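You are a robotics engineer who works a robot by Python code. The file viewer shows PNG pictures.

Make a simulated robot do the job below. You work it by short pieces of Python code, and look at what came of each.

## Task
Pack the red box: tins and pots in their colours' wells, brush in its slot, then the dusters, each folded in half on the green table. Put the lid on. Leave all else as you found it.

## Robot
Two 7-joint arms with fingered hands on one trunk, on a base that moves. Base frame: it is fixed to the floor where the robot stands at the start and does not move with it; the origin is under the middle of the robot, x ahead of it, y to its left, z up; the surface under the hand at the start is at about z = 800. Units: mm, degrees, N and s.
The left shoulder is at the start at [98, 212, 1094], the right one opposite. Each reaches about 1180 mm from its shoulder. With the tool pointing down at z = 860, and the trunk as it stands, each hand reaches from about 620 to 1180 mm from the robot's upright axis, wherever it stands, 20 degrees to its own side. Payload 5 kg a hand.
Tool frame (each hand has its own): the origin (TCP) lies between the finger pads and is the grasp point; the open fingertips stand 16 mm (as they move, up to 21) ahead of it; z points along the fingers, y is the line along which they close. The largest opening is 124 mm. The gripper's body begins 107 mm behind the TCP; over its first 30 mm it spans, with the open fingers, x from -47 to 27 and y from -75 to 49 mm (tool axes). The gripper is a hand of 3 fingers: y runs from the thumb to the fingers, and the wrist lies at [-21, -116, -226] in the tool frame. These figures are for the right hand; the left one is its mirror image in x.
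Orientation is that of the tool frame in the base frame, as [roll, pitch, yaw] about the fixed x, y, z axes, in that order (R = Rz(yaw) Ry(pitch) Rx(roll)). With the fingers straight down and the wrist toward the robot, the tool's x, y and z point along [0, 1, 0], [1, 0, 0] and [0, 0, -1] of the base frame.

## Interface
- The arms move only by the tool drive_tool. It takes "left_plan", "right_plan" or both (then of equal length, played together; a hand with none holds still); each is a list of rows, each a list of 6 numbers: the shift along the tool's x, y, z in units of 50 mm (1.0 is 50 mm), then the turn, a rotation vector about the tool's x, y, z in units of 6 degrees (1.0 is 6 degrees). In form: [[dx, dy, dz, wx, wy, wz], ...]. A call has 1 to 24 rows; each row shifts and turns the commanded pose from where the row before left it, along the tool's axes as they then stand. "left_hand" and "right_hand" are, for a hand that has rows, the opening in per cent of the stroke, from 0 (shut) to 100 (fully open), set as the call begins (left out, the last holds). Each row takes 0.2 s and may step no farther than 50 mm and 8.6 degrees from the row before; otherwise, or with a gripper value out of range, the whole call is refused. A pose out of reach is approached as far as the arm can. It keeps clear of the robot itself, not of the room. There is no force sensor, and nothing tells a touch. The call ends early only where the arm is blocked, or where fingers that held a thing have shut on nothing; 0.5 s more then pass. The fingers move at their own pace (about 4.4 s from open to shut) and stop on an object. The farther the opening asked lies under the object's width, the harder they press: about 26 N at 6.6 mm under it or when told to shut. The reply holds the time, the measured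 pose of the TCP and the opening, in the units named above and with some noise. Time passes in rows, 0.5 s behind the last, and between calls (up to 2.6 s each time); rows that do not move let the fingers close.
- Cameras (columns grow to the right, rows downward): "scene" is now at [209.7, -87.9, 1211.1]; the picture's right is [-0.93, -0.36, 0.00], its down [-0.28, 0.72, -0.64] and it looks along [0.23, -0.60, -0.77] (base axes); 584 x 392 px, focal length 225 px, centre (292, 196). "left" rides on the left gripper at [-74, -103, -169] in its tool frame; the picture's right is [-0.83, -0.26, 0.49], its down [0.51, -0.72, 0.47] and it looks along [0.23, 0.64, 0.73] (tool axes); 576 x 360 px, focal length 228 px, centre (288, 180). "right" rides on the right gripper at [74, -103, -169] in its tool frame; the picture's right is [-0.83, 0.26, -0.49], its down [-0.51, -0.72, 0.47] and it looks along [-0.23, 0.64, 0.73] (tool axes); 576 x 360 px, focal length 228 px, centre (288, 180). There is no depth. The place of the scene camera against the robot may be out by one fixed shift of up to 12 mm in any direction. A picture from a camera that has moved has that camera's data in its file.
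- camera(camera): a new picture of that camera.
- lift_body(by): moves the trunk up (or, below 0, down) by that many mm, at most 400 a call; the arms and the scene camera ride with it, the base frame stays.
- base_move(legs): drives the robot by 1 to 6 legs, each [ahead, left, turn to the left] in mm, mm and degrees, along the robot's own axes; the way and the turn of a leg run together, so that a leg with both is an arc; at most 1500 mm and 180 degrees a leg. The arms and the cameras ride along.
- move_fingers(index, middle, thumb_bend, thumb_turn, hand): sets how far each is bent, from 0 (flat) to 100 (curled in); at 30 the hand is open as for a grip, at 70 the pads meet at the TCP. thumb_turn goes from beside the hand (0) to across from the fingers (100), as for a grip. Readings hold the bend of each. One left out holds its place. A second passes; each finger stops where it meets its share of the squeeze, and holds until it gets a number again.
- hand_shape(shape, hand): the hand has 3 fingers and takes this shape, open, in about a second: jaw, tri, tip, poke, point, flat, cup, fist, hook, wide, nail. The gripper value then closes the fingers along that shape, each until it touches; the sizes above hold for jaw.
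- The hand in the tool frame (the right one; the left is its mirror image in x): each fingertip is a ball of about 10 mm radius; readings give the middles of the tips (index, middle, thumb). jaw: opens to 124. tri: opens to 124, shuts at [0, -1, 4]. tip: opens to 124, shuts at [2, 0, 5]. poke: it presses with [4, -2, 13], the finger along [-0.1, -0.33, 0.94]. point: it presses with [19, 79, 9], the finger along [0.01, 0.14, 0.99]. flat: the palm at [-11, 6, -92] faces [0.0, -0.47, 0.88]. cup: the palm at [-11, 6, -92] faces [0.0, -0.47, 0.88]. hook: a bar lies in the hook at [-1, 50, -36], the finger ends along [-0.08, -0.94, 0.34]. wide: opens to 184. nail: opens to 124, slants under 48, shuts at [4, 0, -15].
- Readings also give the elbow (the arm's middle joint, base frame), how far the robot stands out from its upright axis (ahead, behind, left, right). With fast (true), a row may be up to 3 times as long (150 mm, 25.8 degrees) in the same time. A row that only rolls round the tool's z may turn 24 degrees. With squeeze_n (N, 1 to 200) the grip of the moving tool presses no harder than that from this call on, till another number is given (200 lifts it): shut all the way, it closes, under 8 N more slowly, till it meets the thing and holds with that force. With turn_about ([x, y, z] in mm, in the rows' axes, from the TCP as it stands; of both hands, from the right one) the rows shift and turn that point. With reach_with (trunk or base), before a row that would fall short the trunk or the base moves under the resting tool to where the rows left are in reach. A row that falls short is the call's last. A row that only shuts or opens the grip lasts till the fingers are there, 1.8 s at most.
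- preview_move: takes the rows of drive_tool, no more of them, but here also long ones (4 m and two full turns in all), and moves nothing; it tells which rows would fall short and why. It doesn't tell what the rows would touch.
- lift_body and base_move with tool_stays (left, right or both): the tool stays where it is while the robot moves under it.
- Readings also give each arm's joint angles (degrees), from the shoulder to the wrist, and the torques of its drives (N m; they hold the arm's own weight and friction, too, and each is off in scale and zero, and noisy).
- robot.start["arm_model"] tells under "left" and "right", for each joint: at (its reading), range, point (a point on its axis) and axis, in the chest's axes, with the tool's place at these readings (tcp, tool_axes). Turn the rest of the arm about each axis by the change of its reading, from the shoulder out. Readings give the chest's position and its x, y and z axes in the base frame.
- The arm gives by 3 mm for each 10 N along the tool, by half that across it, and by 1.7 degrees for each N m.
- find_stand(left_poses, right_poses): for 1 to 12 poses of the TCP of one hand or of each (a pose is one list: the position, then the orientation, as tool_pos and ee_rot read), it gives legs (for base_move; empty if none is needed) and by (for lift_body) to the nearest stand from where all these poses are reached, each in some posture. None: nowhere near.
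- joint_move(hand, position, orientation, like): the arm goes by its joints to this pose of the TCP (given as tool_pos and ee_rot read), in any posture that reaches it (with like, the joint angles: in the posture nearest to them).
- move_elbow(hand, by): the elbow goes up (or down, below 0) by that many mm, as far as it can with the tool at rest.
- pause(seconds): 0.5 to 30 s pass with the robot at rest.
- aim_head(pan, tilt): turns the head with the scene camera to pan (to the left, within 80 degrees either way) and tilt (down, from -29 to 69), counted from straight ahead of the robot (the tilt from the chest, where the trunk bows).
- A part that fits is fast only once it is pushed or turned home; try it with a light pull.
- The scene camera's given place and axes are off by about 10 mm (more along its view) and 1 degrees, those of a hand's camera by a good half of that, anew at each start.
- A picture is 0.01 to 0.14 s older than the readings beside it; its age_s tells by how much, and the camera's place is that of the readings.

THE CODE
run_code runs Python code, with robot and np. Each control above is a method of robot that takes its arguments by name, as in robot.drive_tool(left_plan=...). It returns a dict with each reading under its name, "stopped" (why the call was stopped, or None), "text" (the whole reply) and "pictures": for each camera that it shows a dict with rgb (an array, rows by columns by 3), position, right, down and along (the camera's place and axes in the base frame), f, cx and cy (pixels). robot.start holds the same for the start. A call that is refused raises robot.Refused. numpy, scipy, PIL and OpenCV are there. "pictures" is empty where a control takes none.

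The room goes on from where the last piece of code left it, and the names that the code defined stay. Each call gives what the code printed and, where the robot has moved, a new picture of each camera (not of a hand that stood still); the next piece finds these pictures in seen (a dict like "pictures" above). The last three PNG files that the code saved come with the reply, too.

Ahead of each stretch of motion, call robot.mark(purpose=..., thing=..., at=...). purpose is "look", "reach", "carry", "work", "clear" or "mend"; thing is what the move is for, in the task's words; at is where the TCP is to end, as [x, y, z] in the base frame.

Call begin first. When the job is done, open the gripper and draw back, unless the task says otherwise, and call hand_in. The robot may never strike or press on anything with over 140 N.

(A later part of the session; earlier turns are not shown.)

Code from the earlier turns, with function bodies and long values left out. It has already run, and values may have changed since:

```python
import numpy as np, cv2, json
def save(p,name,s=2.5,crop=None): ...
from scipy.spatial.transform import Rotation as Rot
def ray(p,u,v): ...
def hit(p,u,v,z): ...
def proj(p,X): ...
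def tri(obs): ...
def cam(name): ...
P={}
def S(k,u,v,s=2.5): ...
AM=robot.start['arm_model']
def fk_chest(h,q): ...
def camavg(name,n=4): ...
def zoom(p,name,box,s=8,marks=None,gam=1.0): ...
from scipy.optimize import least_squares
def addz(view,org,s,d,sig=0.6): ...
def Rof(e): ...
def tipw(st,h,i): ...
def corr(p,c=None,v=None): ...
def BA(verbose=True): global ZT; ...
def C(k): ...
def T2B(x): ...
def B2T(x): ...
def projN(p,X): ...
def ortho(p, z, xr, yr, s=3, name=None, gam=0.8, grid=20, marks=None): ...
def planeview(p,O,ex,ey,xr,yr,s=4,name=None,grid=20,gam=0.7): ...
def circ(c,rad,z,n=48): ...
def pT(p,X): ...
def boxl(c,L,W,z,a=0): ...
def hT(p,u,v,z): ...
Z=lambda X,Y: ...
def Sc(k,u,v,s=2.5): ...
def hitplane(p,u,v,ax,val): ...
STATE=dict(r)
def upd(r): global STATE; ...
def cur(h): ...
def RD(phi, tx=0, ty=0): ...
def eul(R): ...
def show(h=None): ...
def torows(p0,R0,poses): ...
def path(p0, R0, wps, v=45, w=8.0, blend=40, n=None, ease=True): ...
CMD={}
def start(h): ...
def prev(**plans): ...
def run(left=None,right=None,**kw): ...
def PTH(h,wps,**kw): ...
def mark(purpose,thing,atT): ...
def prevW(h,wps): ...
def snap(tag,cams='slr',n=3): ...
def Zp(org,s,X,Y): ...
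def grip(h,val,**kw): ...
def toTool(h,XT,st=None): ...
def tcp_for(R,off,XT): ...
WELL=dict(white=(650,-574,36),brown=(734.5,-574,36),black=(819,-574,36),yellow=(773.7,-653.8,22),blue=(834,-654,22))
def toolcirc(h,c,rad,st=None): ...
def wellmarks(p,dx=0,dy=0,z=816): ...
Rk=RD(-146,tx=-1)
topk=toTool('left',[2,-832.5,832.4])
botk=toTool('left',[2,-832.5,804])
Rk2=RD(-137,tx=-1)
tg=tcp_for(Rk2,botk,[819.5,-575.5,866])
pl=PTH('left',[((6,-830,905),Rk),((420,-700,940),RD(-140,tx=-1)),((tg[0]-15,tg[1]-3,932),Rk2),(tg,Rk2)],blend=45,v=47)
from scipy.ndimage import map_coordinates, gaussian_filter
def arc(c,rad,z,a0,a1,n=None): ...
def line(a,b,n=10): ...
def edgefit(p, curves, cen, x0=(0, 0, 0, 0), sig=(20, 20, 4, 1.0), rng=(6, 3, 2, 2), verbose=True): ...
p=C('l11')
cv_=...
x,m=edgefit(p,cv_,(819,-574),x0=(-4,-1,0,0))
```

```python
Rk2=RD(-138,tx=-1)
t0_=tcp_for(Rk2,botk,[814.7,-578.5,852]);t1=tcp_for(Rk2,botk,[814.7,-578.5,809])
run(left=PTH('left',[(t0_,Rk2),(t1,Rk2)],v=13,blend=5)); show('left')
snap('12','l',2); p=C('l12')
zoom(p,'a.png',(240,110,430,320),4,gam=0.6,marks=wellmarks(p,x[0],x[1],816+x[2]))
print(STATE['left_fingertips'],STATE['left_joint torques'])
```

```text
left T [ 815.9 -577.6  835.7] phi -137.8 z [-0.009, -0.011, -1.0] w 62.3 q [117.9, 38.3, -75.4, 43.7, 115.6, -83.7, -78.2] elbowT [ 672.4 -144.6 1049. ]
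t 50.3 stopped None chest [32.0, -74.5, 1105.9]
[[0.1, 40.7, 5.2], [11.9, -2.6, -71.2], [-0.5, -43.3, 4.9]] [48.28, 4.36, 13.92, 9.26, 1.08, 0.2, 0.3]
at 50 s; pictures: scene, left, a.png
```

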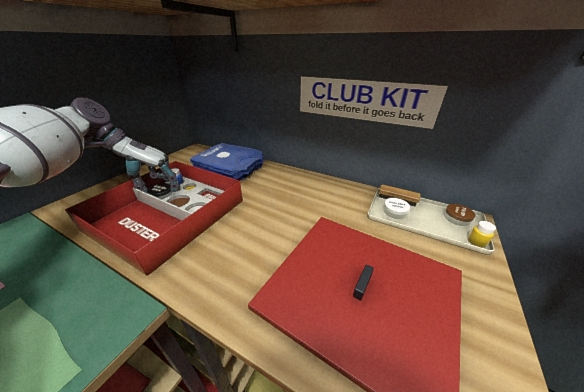

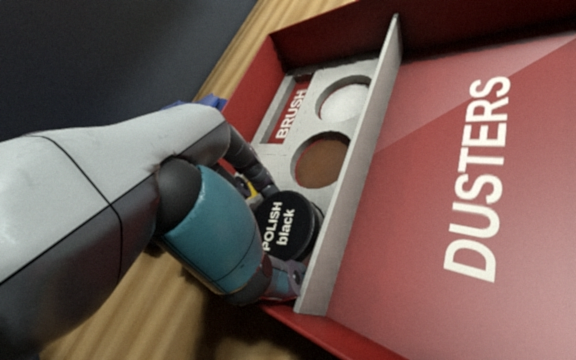

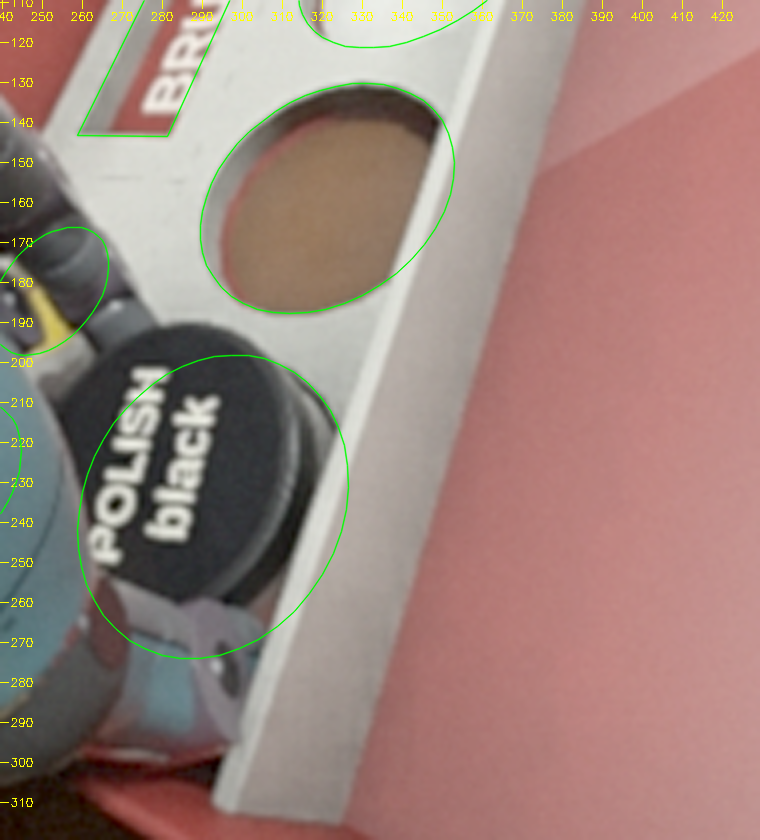

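```python
mark('clear','black tin',[740,-230,980])
grip('left',56.5)
p0=B2T(start('left')[0])
run(left=PTH('left',[(p0+[-1,-1,20],Rk2),(p0+[-2,-2,62],Rk2)],v=22,blend=5,ease=False))
upd(robot.hand_shape(shape='tip',hand='right'))
Ry=RD(-25,tx=-1)
wl=[(p0+[-15,25,115],RD(-130)),((740,-230,980),RD(-75))]
pl=PTH('left',wl,blend=60)
pr=PTH('right',[((-110,-818,925),Ry),((-74,-832.5,893),Ry)],blend=40,n=len(pl))
x_=prev(left=pl,right=pr)
if 'every row is in reach' in x_['text']:
    mark('reach','yellow pot',[-74,-832.5,860])
    r=run(left=pl,right=pr,right_hand=47); show(); print(r['right_fingertips'])
    snap('13')
    ortho(C('r13'),862,(-120,180),(-960,-780),4,'a.png',grid=10)
    ortho(C('r13'),832.4,(-120,210),(-990,-780),4,'b.png',grid=10)
```

```text
grip 69.9 [[-0.3, 44.4, 5.5], [11.9, -2.6, -71.2], [-0.4, -44.9, 4.3]] None
every row is in reach
left fingertips at the last pose, as now bent (base frame): [[689.0, -405.0, 974.0], [697.0, -355.0, 1036.0], [682.0, -314.0, 976.0]]
right fingertips at the last pose, as now bent (base frame): [[-167.0, -844.0, 890.0], [-236.0, -812.0, 946.0], [-283.0, -763.0, 890.0]]
left T [ 739.  -229.9  979.4] phi -74.9 z [0.004, -0.006, -1.0] w 70.5 q [124.1, 95.2, -73.7, 118.8, 93.2, -65.5, 6.5] elbowT [ 625.6  307.8 1102.9]
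right T [ -74.4 -832.4  892.9] phi -25.0 z [0.018, -0.007, -1.0] w 58.0 q [-45.6, 89.4, 84.4, 106.6, 102.3, -56.4, -18.8] elbowT [-504.6 -488.7 1094. ]
t 56.1 stopped None chest [31.9, -74.9, 1104.2]
[[-0.3, 38.4, 4.7], [-13.3, -4.3, -57.3], [0.0, -39.1, 3.0]]
at 56 s; pictures: scene, right, left, a.png, b.png
```

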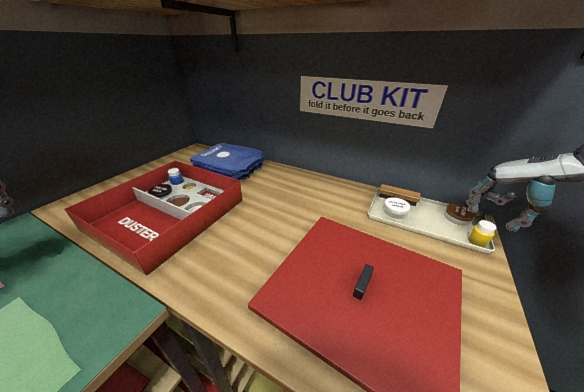

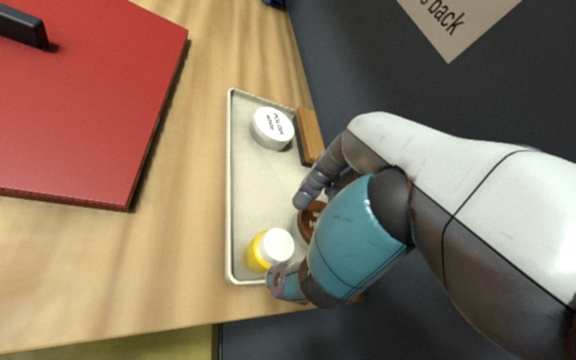

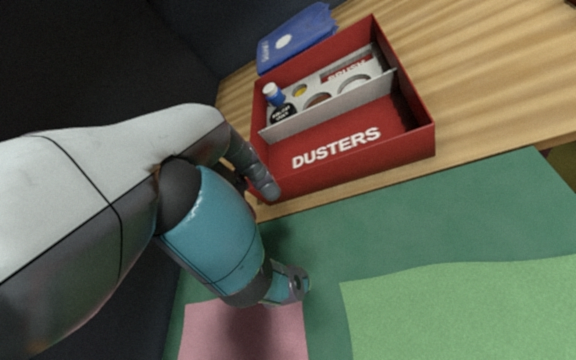

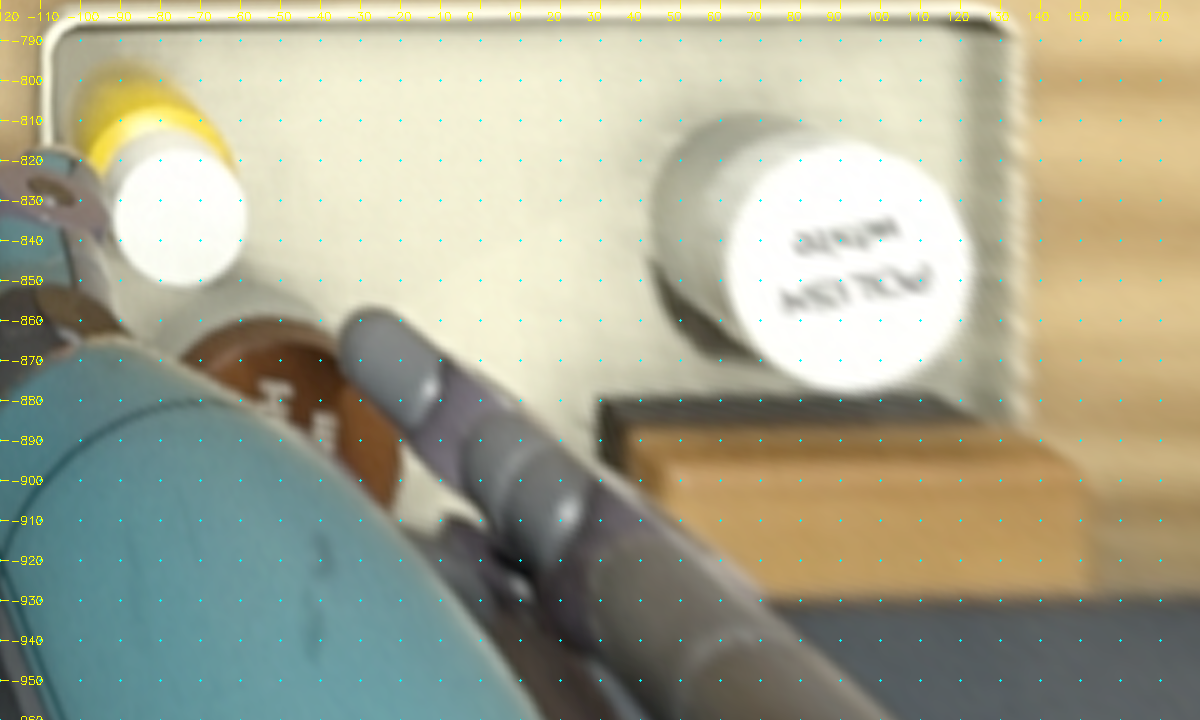

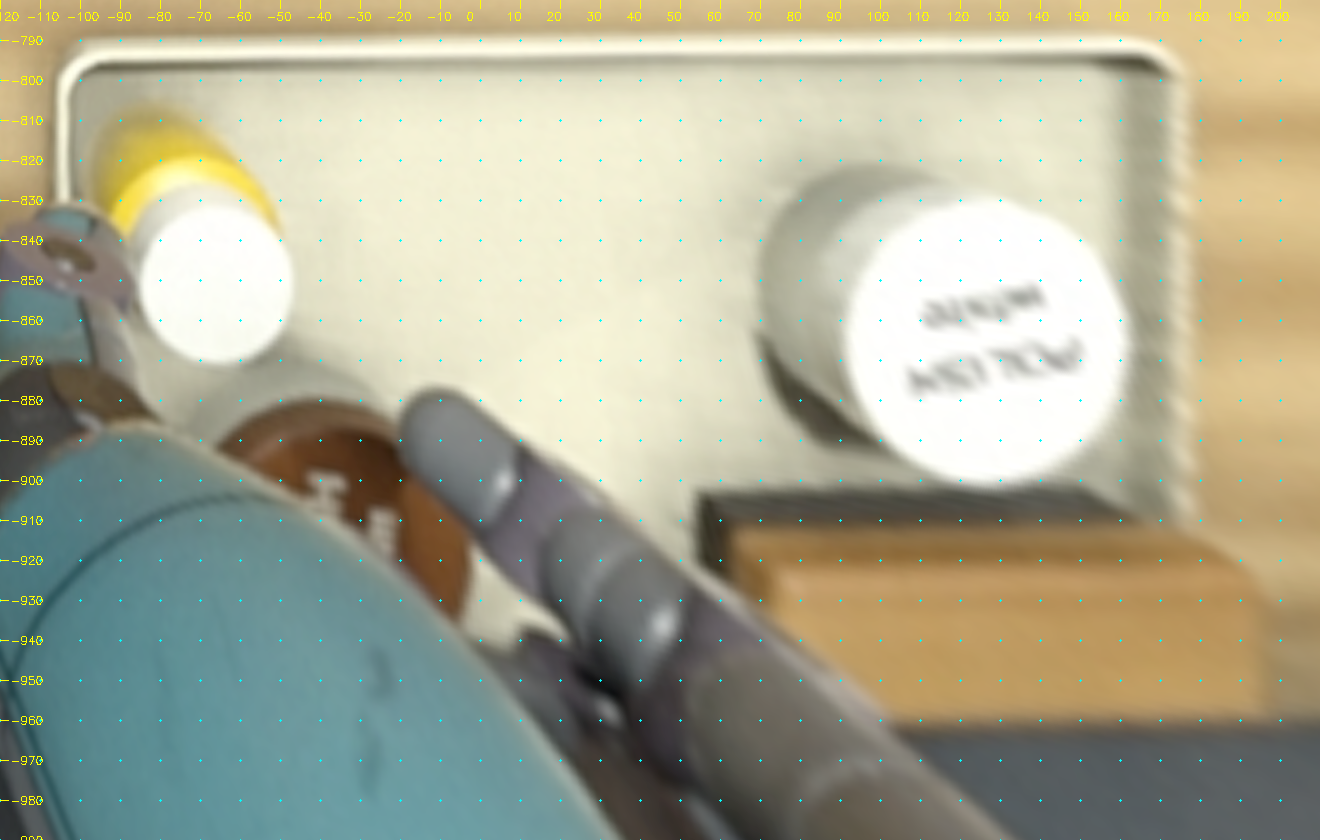

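```python
run(right=PTH('right',[((-75.3,-834.2,860),Ry)],v=15)); show('right')
grip('right',0,squeeze_n=12)
snap('14','r',2)
ortho(C('r14'),862,(-120,-20),(-880,-780),6,'a.png',grid=10,marks=[circ((-75,-834.3),17,0)]);
```

```text
right T [ -75.8 -833.9  860.2] phi -24.9 z [0.018, -0.006, -1.0] w 58.0 q [-46.7, 89.3, 81.5, 106.5, 101.9, -52.7, -20.0] elbowT [-505.  -487.7 1090.9]
t 57.3 stopped None chest [32.0, -75.0, 1104.2]
grip 31.0 [[1.7, 23.5, 5.7], [-12.0, -4.0, -65.3], [0.6, -26.5, 3.6]] None
at 60 s; pictures: scene, right, a.png
```

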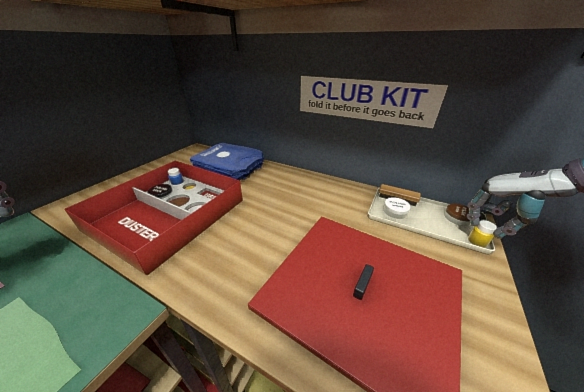

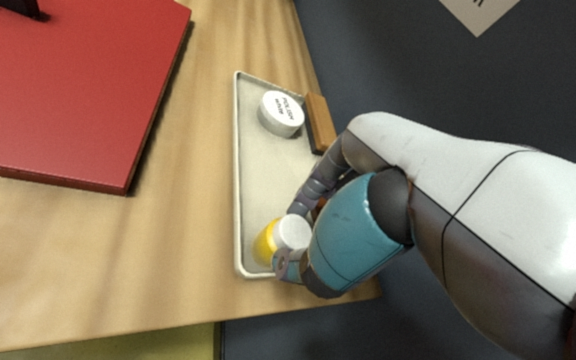

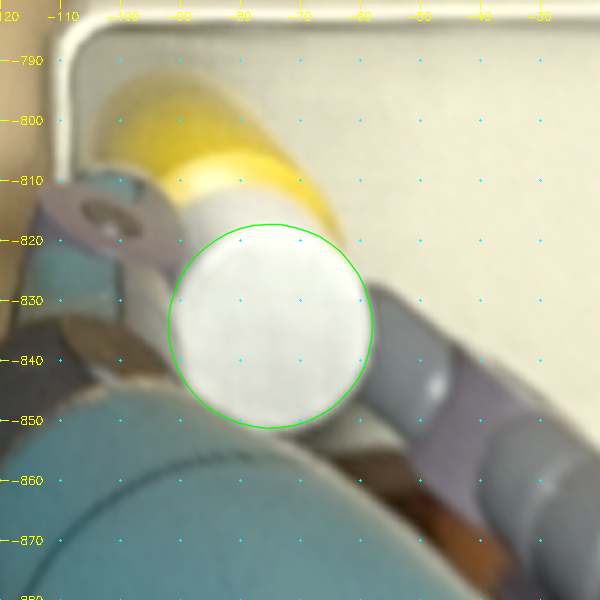

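```python
topy=toTool('right',[-75,-834.6,862]);boty=toTool('right',[-75,-834.6,804]);print(topy,boty)
Ry2=RD(-28,tx=-1)
tg=tcp_for(Ry2,boty,[773.7,-653.8,832]);print(tg)
pr=PTH('right',[((-70,-828,935),Ry),((400,-735,968),Ry),((tg[0]-20,tg[1],962),Ry2),(tg,Ry2)],blend=50,v=48)
print(len(pr)); x_=prev(right=pr)
if 'every row is in reach' in x_['text']:
    mark('carry','yellow pot',tg-[0,0,25])
    r=run(right=pr); show('right'); print(r['right_fingertips'])
    snap('15')
    p=C('r15')
    zoom(p,'a.png',(130,130,380,360),5,gam=0.7,marks=wellmarks(p)+[projN(p,toolcirc('right',boty,19)),projN(p,toolcirc('right',topy,17))])
```

```text
[-0.4  1.  -2. ] [-0.4 -0.1 56. ]
[ 773.1 -653.1  888. ]
22
every row is in reach
right fingertips at the last pose, as now bent (base frame): [[660.0, -795.0, 883.0], [629.0, -789.0, 952.0], [621.0, -766.0, 884.0]]
STOPPED stopped in row 22 (right hand): the arm was blocked; the commanded pose is now the measured one
right T [ 494.9 -711.4  969.5] phi -25.4 z [0.067, -0.017, -0.998] w 30.7 q [-43.6, 148.0, 88.2, 92.3, 77.1, -57.7, 35.3] elbowT [ -76.4 -672.1 1155.9]
t 69.2 stopped stopped in row 22 (right hand): the arm was blocked; the commanded pose is now the measured one chest [32.9, -76.9, 1094.7]
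[[1.7, 23.5, 5.7], [-12.5, -2.7, -70.4], [0.6, -26.5, 3.6]]
at 69 s; pictures: scene, right, a.png
```

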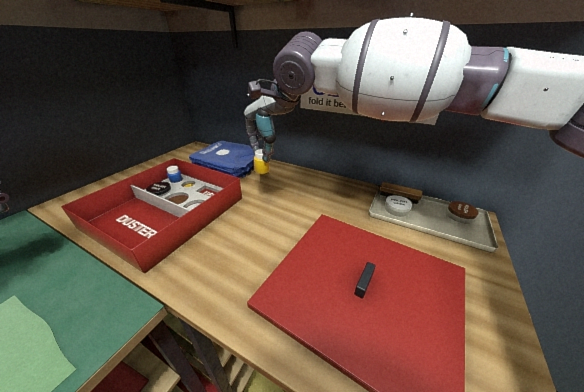

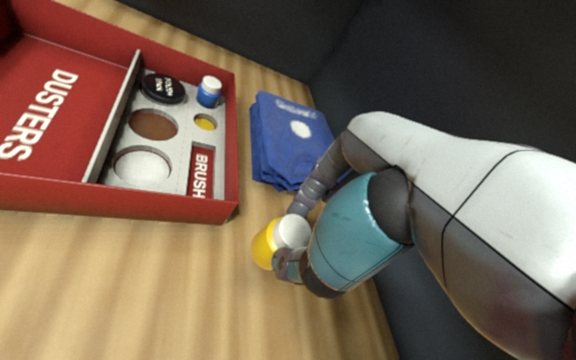

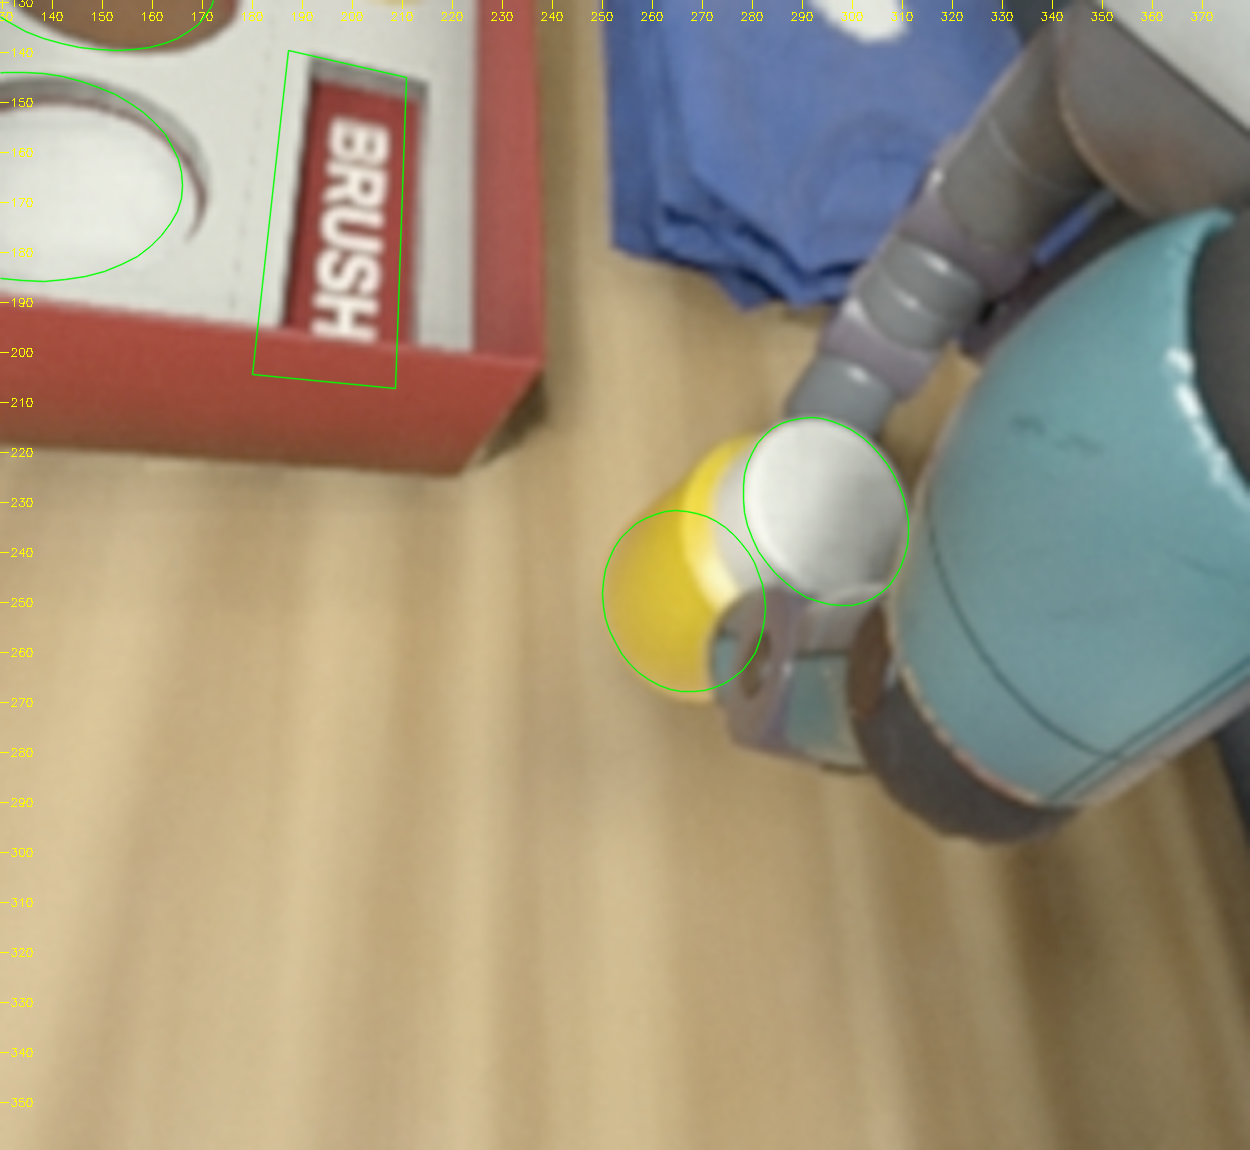

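```python
print(r['text'])
def chest_of(xy,hd,ahead=81.3,z=1105.,pitch=35.8):
    Rz=Rot.from_euler('z',hd,degrees=True).as_matrix()
    return np.array([xy[0],xy[1],0])+Rz@[ahead,0,z], Rz@Rot.from_euler('y',pitch,degrees=True).as_matrix()
def ik(h,pB,RB,ch,q0,ez=None,wq=0.02):
    pc,Rc=ch; lo,hi=np.array(AM[h]['range']).T
    def f(q):
        p,R,pts,ax=fk_chest(h,q); e=[*(Rc@p+pc-pB),*np.degrees(Rot.from_matrix(RB.T@Rc@R).as_rotvec())*3,*((q-q0)*wq)]
        if ez is not None: e.append(((Rc@pts[3]+pc)[2]-ez)*0.05)
        return e
    s=least_squares(f,np.clip(q0,lo+2.1,hi-2.1),bounds=(lo+2,hi-2)); p,R,pts,ax=fk_chest(h,s.x)
    return s.x,float(np.linalg.norm(s.fun[:6])),B2T(Rc@pts[3]+pc)
q0=np.array(STATE['right_joint angles'])
for hd in (-45,-30,-12):
    ch=chest_of((0,0),hd); print('heading',hd)
    for nm,X,R_ in [('now',(495,-711,969),RD(-25)),('yel',(773,-653,870),RD(-28)),('brownW',(734,-574,835),RD(-45)),('whiteW',(650,-574,835),RD(-45)),('slot',(655,-654,845),RD(0)),('brownT',(-35,-917,832),RD(-20)),('whiteT',(128,-862,832),RD(-25)),('brushT',(133,-936,835),RD(0,ty=-15)),('lid',(152,-555,840),RD(0))]:
        q,e,el=ik('right',T2B(X),R_,ch,np.array([-45,90,90,100,100,-60,0.]),ez=1100); print('  ',nm,q,'err %.1f'%e,el)
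```

```text
t: 69.2
left_tool_pos: [685.3, -360.4, 979.2]
left_ee_rot: [179.8, 0.0, 4.6]
left_grip_width: 70.5
left_shape: tip
left_bend: [46.0, 93.0, 48.0, 100.0]
left_fingertips: [[-0.3, 44.4, 5.5], [12.2, -3.8, -56.3], [0.0, -46.6, 2.8]]
left_joint angles: [116.0, 95.3, -64.4, 118.5, 94.3, -66.0, 6.3]
left_joint torques: [14.45, 6.22, 19.53, 4.9, 0.08, 1.26, 0.42]
left_elbow: [671.1, 187.0, 1099.9]
right_tool_pos: [357.7, -789.4, 969.5]
right_ee_rot: [176.1, -0.8, 54.2]
right_grip_width: 30.7
right_shape: tip
right_bend: [61.0, 100.0, 60.0, 100.0]
right_fingertips: [[1.7, 23.5, 5.7], [-12.5, -2.7, -70.4], [0.6, -26.5, 3.6]]
right_joint angles: [-43.6, 148.0, 88.2, 92.3, 77.1, -57.7, 35.3]
right_joint torques: [56.27, -0.02, 17.1, -2.44, -0.39, 1.17, 0.04]
right_elbow: [-197.0, -647.1, 1155.9]
right joints allow a turn about the tool's z of: [0.0, 0.0]
trunk travel left (down, up): [-272.0, 292.0]
robot x, y, heading: [-0.7, -0.9, -67.2]
stands out: [920.0, 300.0, 770.0, 520.0]
chest position: [32.9, -76.9, 1094.7]
chest axes: [[0.3159, -0.7411, -0.5925], [0.9199, 0.3921, 0.0], [0.2323, -0.545, 0.8056]]
head pan, tilt: [-5.0, 34.9]
stopped in row 22 (right hand): the arm was blocked; the commanded pose is now the measured one
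heading -45
   now [-54.  119.  102.2 103.7  72.5 -70.9  34.8] err 0.0 [ -51.2 -709.3 1101.5]
   yel [-55.5 145.   89.9  79.2  61.9 -51.6  47.3] err 36.4 [ 161.  -665.4 1084. ]
   brownW [-57.8 145.   89.8  91.7  50.4 -65.8  75. ] err 34.9 [ 160.4 -664.9 1066.9]
   whiteW [-52.8 142.8  84.1  98.5  54.1 -75.   78.3] err 0.0 [ 144.  -672.8 1099.7]
   slot [-52.7 136.9  84.9  84.3  86.4 -49.4   8.5] err 0.0 [  97.3 -689.4 1100. ]
   brownT [-57.2  70.3  87.5  94.5 112.5 -53.5 -38.1] err 0.0 [-407.2 -538.2 1098.5]
   whiteT [-59.4  79.1  90.  106.9  92.3 -47.8  -4.7] err 0.0 [-355.3 -591.1 1098.3]
   brushT [-60.7  84.   91.6  95.6 103.9 -47.5 -45.8] err 0.0 [-323.  -616.9 1095.9]
   lid [-57.6  71.4  87.9 142.   89.9 -49.3  -2.8] err 7.4 [-400.9 -545.5 1098.9]
heading -30
   now [-51.7  96.6  99.9 110.4  74.3 -70.4  34.5] err 0.0 [ -51.8 -706.2 1103.4]
   yel [-52.8 129.9  88.1  81.   65.4 -61.6  46. ] err 0.0 [ 220.7 -668.4 1100.4]
   brownW [-52.4 130.5  83.6  94.9  54.6 -74.4  77.5] err 0.0 [ 225.4 -666.2 1099.8]
   whiteW [-52.  121.3  83.2 108.   53.  -76.8  80.6] err 0.0 [ 153.  -693.4 1099.6]
   slot [-51.6 114.5  83.8  93.7  84.1 -49.6  11.3] err 0.0 [  98.2 -705.6 1099.9]
   brownT [-55.9  51.1  85.9  92.6 116.  -55.9 -44.8] err 0.0 [-367.8 -513.2 1098.7]
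   whiteT [-56.3  58.   86.5 107.7  96.6 -48.2 -11.8] err 0.0 [-331.2 -557.9 1099.4]
   brushT [-56.5  63.5  86.9  96.5 107.9 -48.4 -52.1] err 0.0 [-298.5 -590.  1098.6]
   lid [-55.9  46.7  85.6 142.   99.3 -50.3 -16.5] err 13.1 [-388.3 -482.3 1099.6]
heading -12
   now [-53.4  70.  102.4 114.5  77.4 -69.5  29.9] err 0.0 [ -51.5 -672.1 1099.2]
   yel [-50.4 103.   85.6  90.8  64.7 -62.1  47. ] err 0.0 [ 221.6 -676.1 1100.1]
   brownW [-49.7 103.9  80.8 104.6  53.5 -75.2  78.4] err 0.0 [ 228.5 -674.1 1099.2]
   whiteW [-45.3  94.4  76.5 116.3  52.1 -76.9  79.9] err 0.0 [ 151.2 -690.3 1096.1]
   slot [-57.7  87.9  90.6 100.7  84.1 -50.5   9.2] err 0.0 [  97.1 -694.  1092.6]
   brownT [-55.4  31.5  85.1  85.3 120.9 -60.  -54.3] err 0.0 [-305.  -484.  1098.4]
   whiteT [-55.6  35.2  85.5 103.9 103.5 -49.7 -23. ] err 0.0 [-286.4 -509.5 1099.4]
   brushT [-55.6  41.5  85.7  92.4 113.9 -51.2 -61.9] err 0.0 [-252.2 -548.8 1098.5]
   lid [-55.4  17.4  85.1 142.  103.5 -52.2 -28.5] err 1.0 [-358.6 -379.5 1099.5]
at 69 s; pictures: none, as the robot has not moved
```

```python
mark('mend','yellow pot',[495,-711,969])
r=upd(robot.base_move(legs=[[0,0,42]],tool_stays='both')); CMD.clear(); show(); print(r['robot x, y, heading'])
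pr=PTH('right',[((tg[0]-20,tg[1],962),Ry2),(tg,Ry2)],blend=50,v=45)
print(len(pr)); x_=prev(right=pr)
if 'every row is in reach' in x_['text'] and not r['stopped']:
    mark('carry','yellow pot',tg-[0,0,25])
    r=run(right=pr); show('right'); print(r['right_fingertips'])
    snap('15')
    p=C('r15')
    zoom(p,'a.png',(130,130,380,360),5,gam=0.7,marks=wellmarks(p)+[projN(p,toolcirc('right',boty,19)),projN(p,toolcirc('right',topy,17))])
```

```text
left T [ 739.3 -230.1  979.2] phi -75.0 z [0.001, -0.003, -1.0] w 70.5 q [116.0, 95.3, -64.4, 118.5, 94.3, -66.0, 6.3] elbowT [ 626.1  305.6 1099.9]
right T [ 494.9 -711.4  969.5] phi -25.4 z [0.067, -0.017, -0.998] w 30.7 q [-43.6, 148.0, 88.2, 92.3, 77.1, -57.7, 35.3] elbowT [ -76.4 -672.1 1155.9]
t 69.8 stopped None chest [32.9, -76.9, 1094.7]
[-0.7, -0.9, -67.2]
9
right hand would fall short: row 1, 2, 3, 4, 5, 6, 7, 8, 9 (row 1: joint 2 at its end (1 is at the shoulder); short by 20.0 mm and 0.0 degrees; another posture of the arm reaches the last pose; with reach_with the robot looks for a place from which the rows are in reach)
right fingertips at the last pose, as now bent (base frame): [[661.0, -795.0, 884.0], [630.0, -790.0, 958.0], [621.0, -766.0, 885.0]]
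at 70 s; pictures: scene
```

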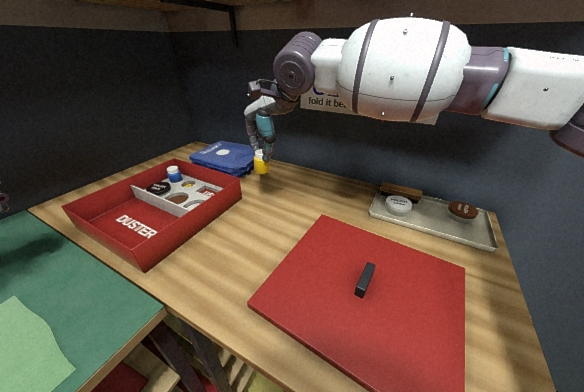

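```python
print(r['text'])
x_=prev(right=PTH('right',[((455,-720,968),Ry)],v=30))
```

```text
t: 69.8
left_tool_pos: [685.3, -360.4, 979.2]
left_ee_rot: [179.8, 0.0, 4.6]
left_grip_width: 70.5
left_shape: tip
left_bend: [46.0, 93.0, 48.0, 100.0]
left_fingertips: [[-0.3, 44.4, 5.5], [12.2, -3.8, -56.3], [0.0, -46.6, 2.8]]
left_joint angles: [116.0, 95.3, -64.4, 118.5, 94.3, -66.0, 6.3]
left_joint torques: [14.57, 6.8, 17.67, 4.67, -0.06, 1.07, 0.4]
left_elbow: [671.1, 187.0, 1099.9]
right_tool_pos: [357.7, -789.4, 969.5]
right_ee_rot: [176.1, -0.8, 54.2]
right_grip_width: 30.7
right_shape: tip
right_bend: [61.0, 100.0, 60.0, 100.0]
right_fingertips: [[1.7, 23.5, 5.7], [-12.5, -2.7, -70.4], [0.6, -26.5, 3.6]]
right_joint angles: [-43.6, 148.0, 88.2, 92.3, 77.1, -57.7, 35.3]
right_joint torques: [56.77, 0.68, 17.08, -2.55, -0.42, 1.22, 0.07]
right_elbow: [-197.0, -647.1, 1155.9]
trunk travel left (down, up): [-272.0, 292.0]
robot x, y, heading: [-0.7, -0.9, -67.2]
stands out: [920.0, 300.0, 770.0, 520.0]
chest position: [32.9, -76.9, 1094.7]
chest axes: [[0.3159, -0.7411, -0.5924], [0.9199, 0.3921, 0.0], [0.2323, -0.545, 0.8056]]
head pan, tilt: [-5.0, 34.9]
cut short: leg 1
right hand would fall short: row 1, 2 (row 1: joint 2 at its end (1 is at the shoulder); short by 20.0 mm and 2.0 degrees; another posture of the arm reaches the last pose; with reach_with the robot looks for a place from which the rows are in reach)
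right fingertips at the last pose, as now bent (base frame): [[337.0, -802.0, 963.0], [306.0, -799.0, 1038.0], [295.0, -775.0, 964.0]]
at 70 s; pictures: scene
```

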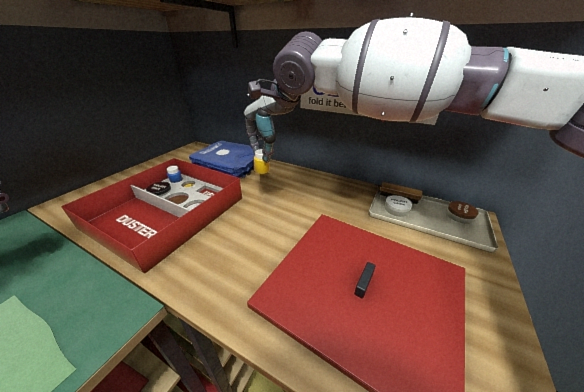

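```python
chn=(np.array(STATE['chest position']),np.array(STATE['chest axes']).T)
q,e,el=ik('right',T2B((440,-715,968)),Ry,chn,np.array(STATE['right_joint angles']),ez=1140);print(q,e,el)
mark('mend','yellow pot',[440,-715,968])
try:
    r=upd(robot.joint_move(hand='right',position=T2B((440,-715,968)).tolist(),orientation=eul(Ry).tolist(),like=q.tolist())); CMD.clear(); show(); print(r['text'].split('\n')[-1])
except robot.Refused as ex: print('refused',ex)
```

```text
[-45.7 142.9  92.1  96.8  77.8 -63.   32.4] 0.000911852661663495 [-117.5 -676.4 1140.3]
left T [ 739.5 -230.1  979. ] phi -75.0 z [0.001, -0.003, -1.0] w 70.5 q [116.0, 95.3, -64.4, 118.5, 94.3, -66.0, 6.3] elbowT [ 625.8  306.7 1100.1]
right T [ 440.3 -714.7  967.9] phi -25.0 z [0.017, -0.008, -1.0] w 30.7 q [-41.8, 142.9, 86.8, 96.9, 80.1, -59.7, 33.2] elbowT [-119.9 -672.9 1164.2]
t 70.7 stopped None chest [33.1, -77.1, 1094.7]
head pan, tilt: [-5.0, 34.9]
at 71 s; pictures: scene, right
```

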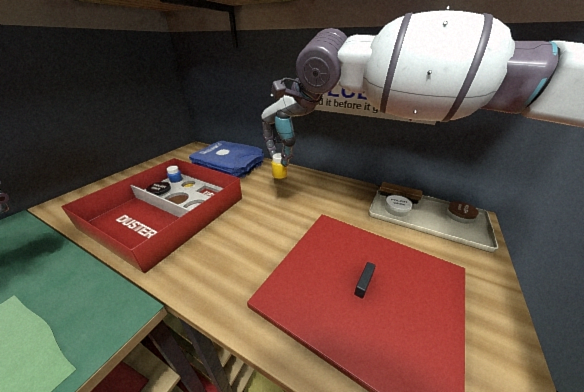

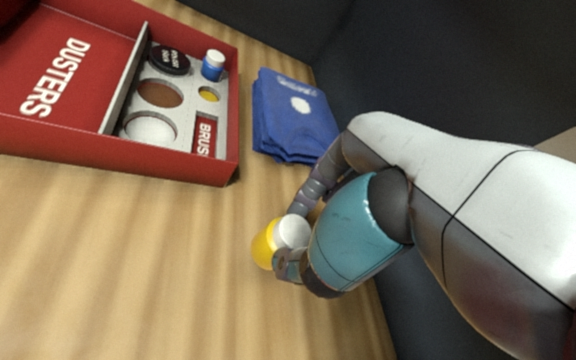

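```python
mark('carry','yellow pot',tg-[0,0,25])
r=upd(robot.base_move(legs=[[0,0,42]],tool_stays='both')); CMD.clear(); show(); print(r['robot x, y, heading'],r['text'].split('\n')[-1])
pr=PTH('right',[((tg[0]-20,tg[1],962),Ry2),(tg,Ry2)],blend=50,v=45)
print(len(pr)); x_=prev(right=pr)
if 'every row is in reach' in x_['text'] and r['robot x, y, heading'][2]>-32:
    upd(robot.aim_head(pan=-42,tilt=35))
    r=run(right=pr); show('right'); print(r['right_fingertips'])
    snap('15')
    p=C('r15')
    zoom(p,'a.png',(130,130,380,360),5,gam=0.7,marks=wellmarks(p)+[projN(p,toolcirc('right',boty,19)),projN(p,toolcirc('right',topy,17))])
```

```text
left T [ 735.6 -242.8  979.4] phi -75.9 z [0.002, -0.001, -1.0] w 70.5 q [121.8, 31.9, -69.0, 97.6, 85.6, -71.9, 4.3] elbowT [ 620.3  281.3 1061.9]
right T [ 427.6 -722.4  967.7] phi -26.2 z [0.017, -0.005, -1.0] w 29.9 q [-34.8, 82.0, 87.2, 116.9, 76.1, -72.3, 30.7] elbowT [-115.9 -684.4 1071. ]
t 77.3 stopped None chest [75.1, -36.6, 1094.9]
[0.6, -1.1, -26.0] head pan, tilt: [-5.0, 34.9]
11
every row is in reach
right fingertips at the last pose, as now bent (base frame): [[660.0, -795.0, 883.0], [631.0, -791.0, 959.0], [621.0, -766.0, 884.0]]
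right T [ 773.4 -652.8  888.2] phi -28.1 z [0.011, -0.008, -1.0] w 29.9 q [-46.1, 123.6, 80.7, 84.4, 67.4, -60.2, 48.1] elbowT [ 219.7 -673.3 1125.7]
t 81.3 stopped None chest [74.0, -35.7, 1102.2]
[[2.7, 22.1, 4.4], [-12.0, -1.4, -70.8], [0.6, -26.5, 3.6]]
at 81 s; pictures: scene, right, left, a.png
```

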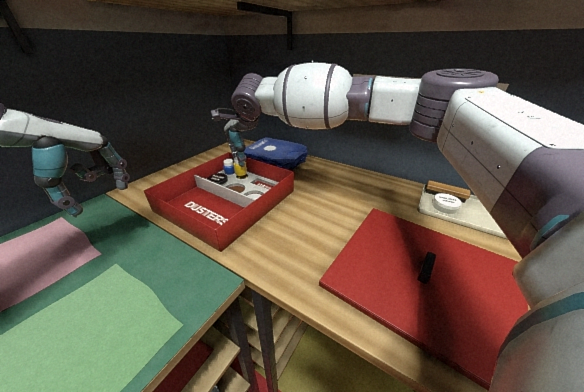

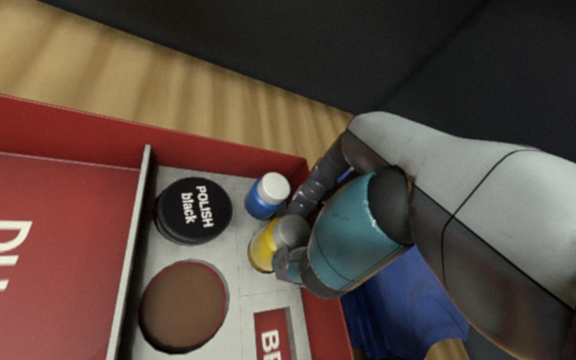

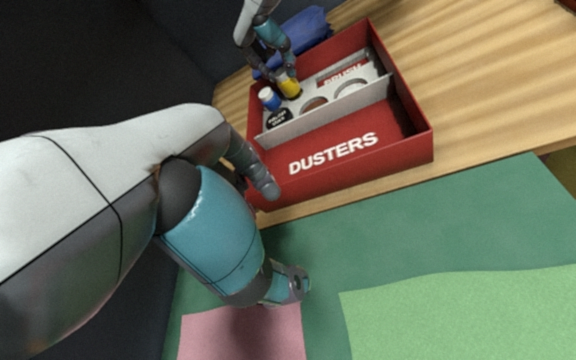

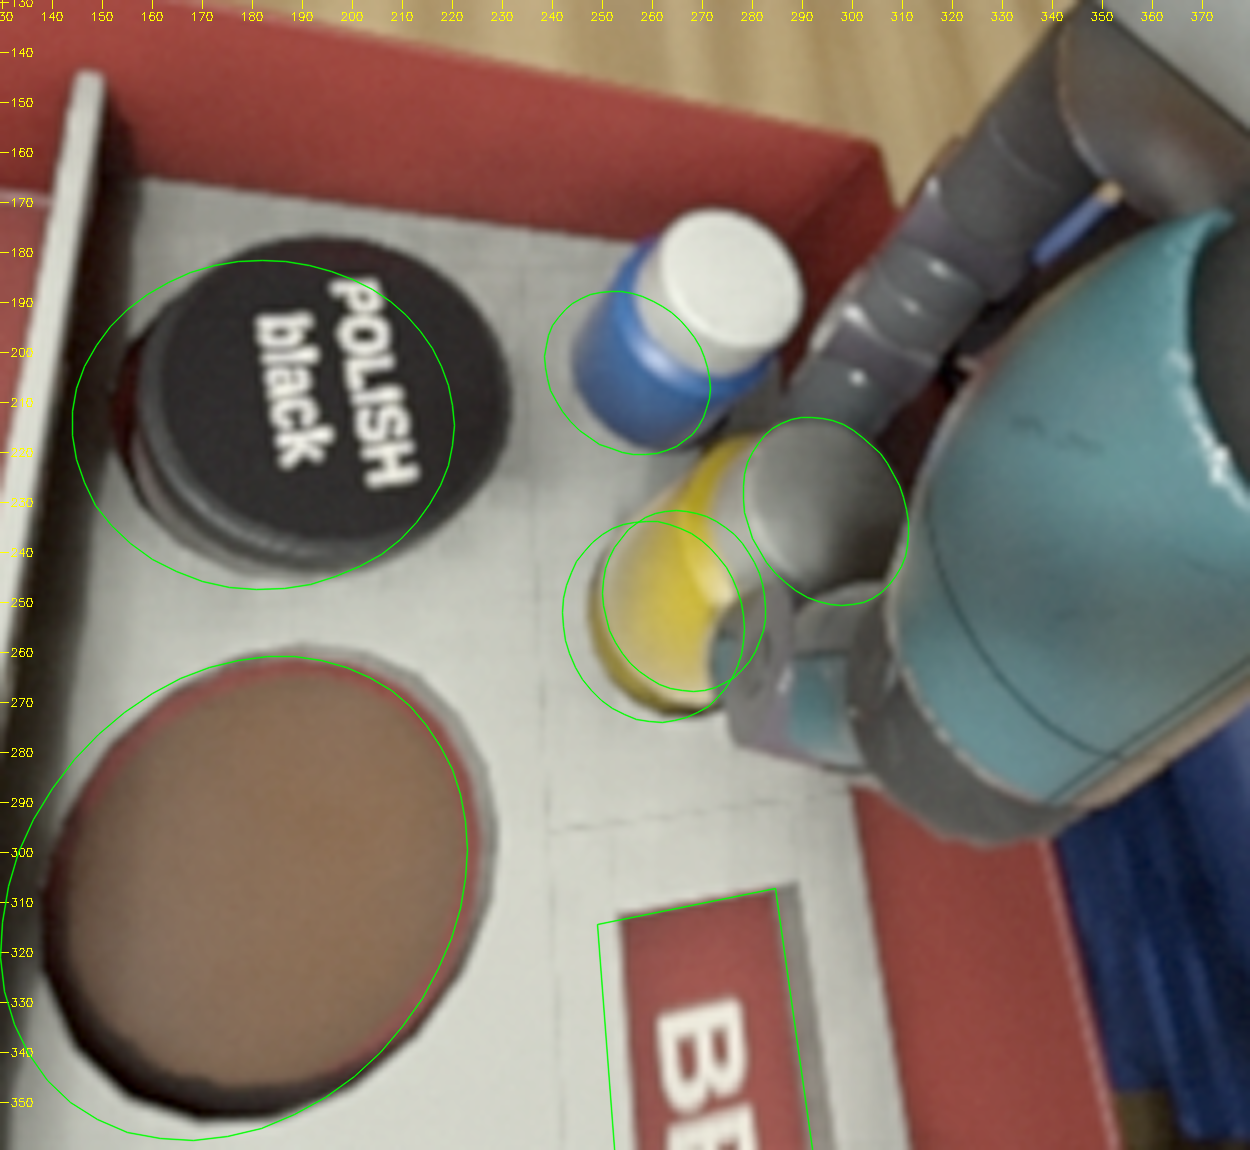

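```python
cv_=[arc(WELL['brown'],36,816,60,250),arc(WELL['yellow'],22,816,80,150),line((690,-634.5,816),(715,-634.5,816),5),line((717.3,-636,816),(717.3,-670,816),6),line((690,-691.5,816),(730,-691.5,816),5),line((868,-545,816),(868,-630,816),6)]
x,m=edgefit(p,cv_[:-1],(773.7,-653.8),x0=(0,-5,-1,0),rng=(3,2,1.5))
pb=boty+[0,-2,0]
zoom(p,'a.png',(130,130,380,360),5,gam=0.7,marks=m+wellmarks(p,x[0],x[1],816+x[2])+[projN(p,toolcirc('right',pb,19))])
```

```text
fit [0.09, -5.58, -0.03, -0.61] med res 0.22652005896799784
at 81 s; pictures: a.png
```

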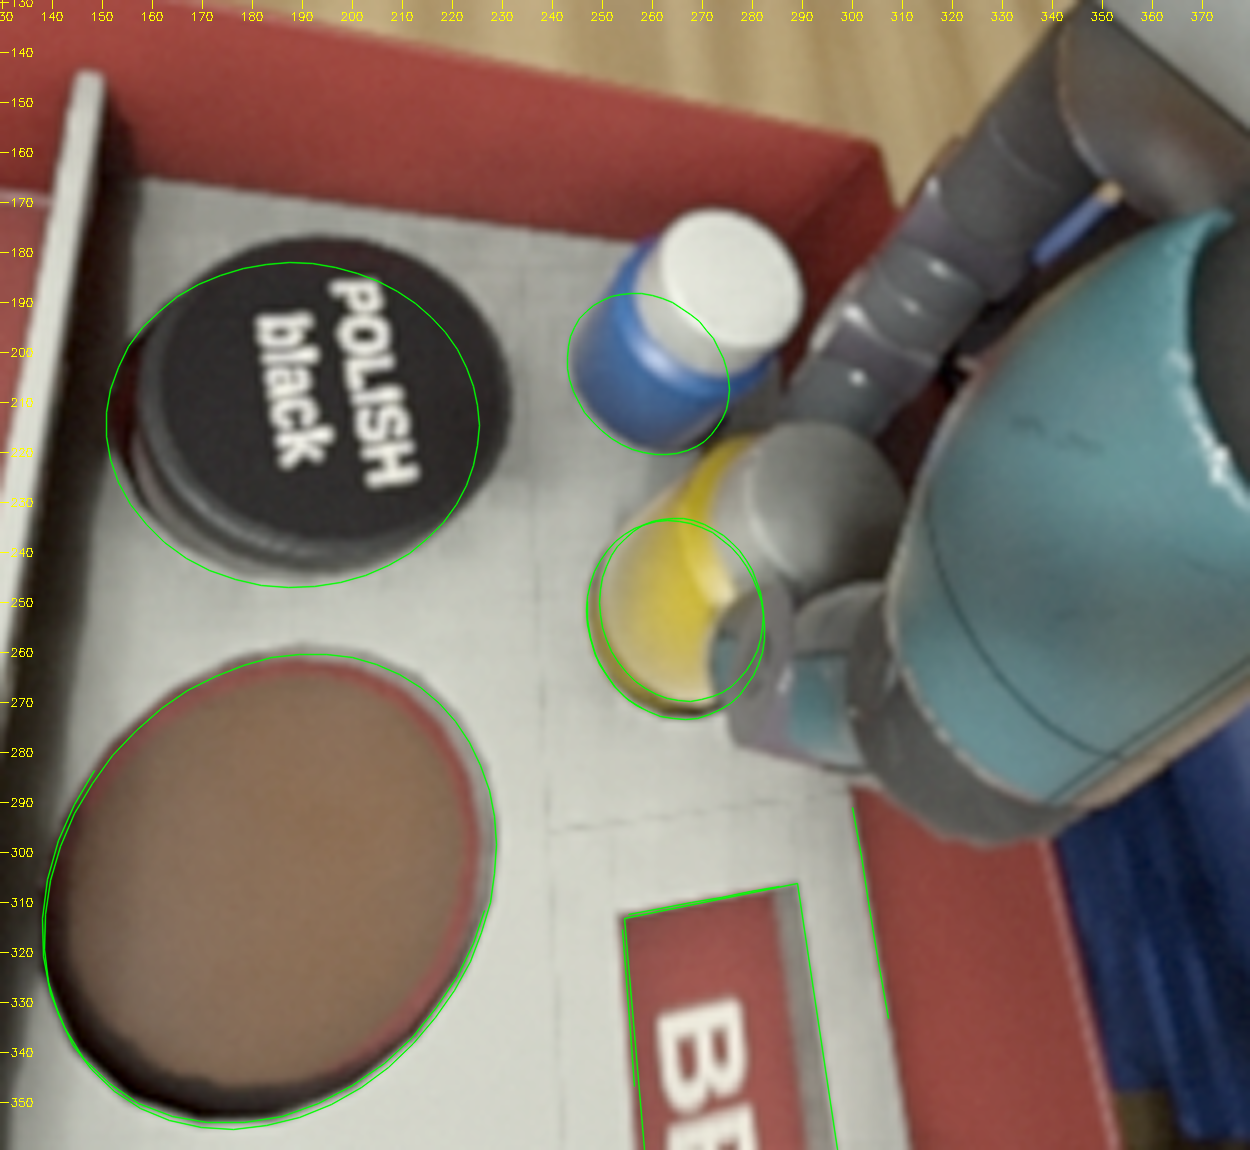

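```python
t0_=tcp_for(Ry2,pb,[773.7,-659.0,824]);t1=tcp_for(Ry2,pb,[773.7,-659.0,807])
run(right=PTH('right',[(t0_,Ry2),(t1,Ry2)],v=8,blend=2)); show('right')
mark('clear','yellow pot',t1+[0,0,40])
grip('right',31.5)
snap('16','r',1); zoom(P['r16'],'c.png',(130,130,380,360),3,gam=0.7)
p0=B2T(start('right')[0])
up=PTH('right',[(p0+[-1,1,34],Ry2)],v=18,ease=False)
run(right=up)
Rb=RD(-24,tx=-1)
pr=PTH('right',[(p0+[-30,0,75],Ry2),((380,-770,945),Rb),((0,-905,910),Rb),((-36,-918.5,866),Rb)],blend=50,v=48)
print(len(pr)); x_=prev(right=pr)
if 'every row is in reach' in x_['text']:
    mark('reach','brown tin',[-36,-918.5,831])
    r=run(right=pr,right_hand=67); show('right'); print(r['right_fingertips'])
    snap('17')
    ortho(C('r17'),832.4,(-120,210),(-990,-780),4,'b.png',grid=10)
    zoom(P['l17'],'a.png',(240,10,440,170),5,gam=0.7)
```

```text
right T [ 774.9 -659.3  863. ] phi -28.1 z [0.013, -0.009, -1.0] w 29.9 q [-47.4, 123.7, 79.6, 83.6, 66.6, -57.8, 48.5] elbowT [ 220.8 -673.1 1118. ]
t 82.6 stopped None chest [74.0, -35.8, 1102.2]
grip 38.9 [[0.4, 27.8, 4.4], [-12.0, -3.5, -62.5], [0.0, -31.5, 3.0]] None
20
every row is in reach
right fingertips at the last pose, as now bent (base frame): [[-177.0, -912.0, 862.0], [-214.0, -903.0, 923.0], [-228.0, -879.0, 863.0]]
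right T [ -36.3 -918.7  865.5] phi -24.0 z [0.021, -0.004, -1.0] w 84.7 q [-31.7, 45.0, 90.3, 92.6, 96.9, -75.4, -35.7] elbowT [-337.4 -503.5  971.9]
t 89.4 stopped None chest [73.8, -35.8, 1102.1]
[[0.4, 52.0, 5.7], [-11.7, -5.4, -57.1], [-0.2, -52.3, 3.9]]
at 89 s; pictures: scene, right, c.png, b.png, a.png
```

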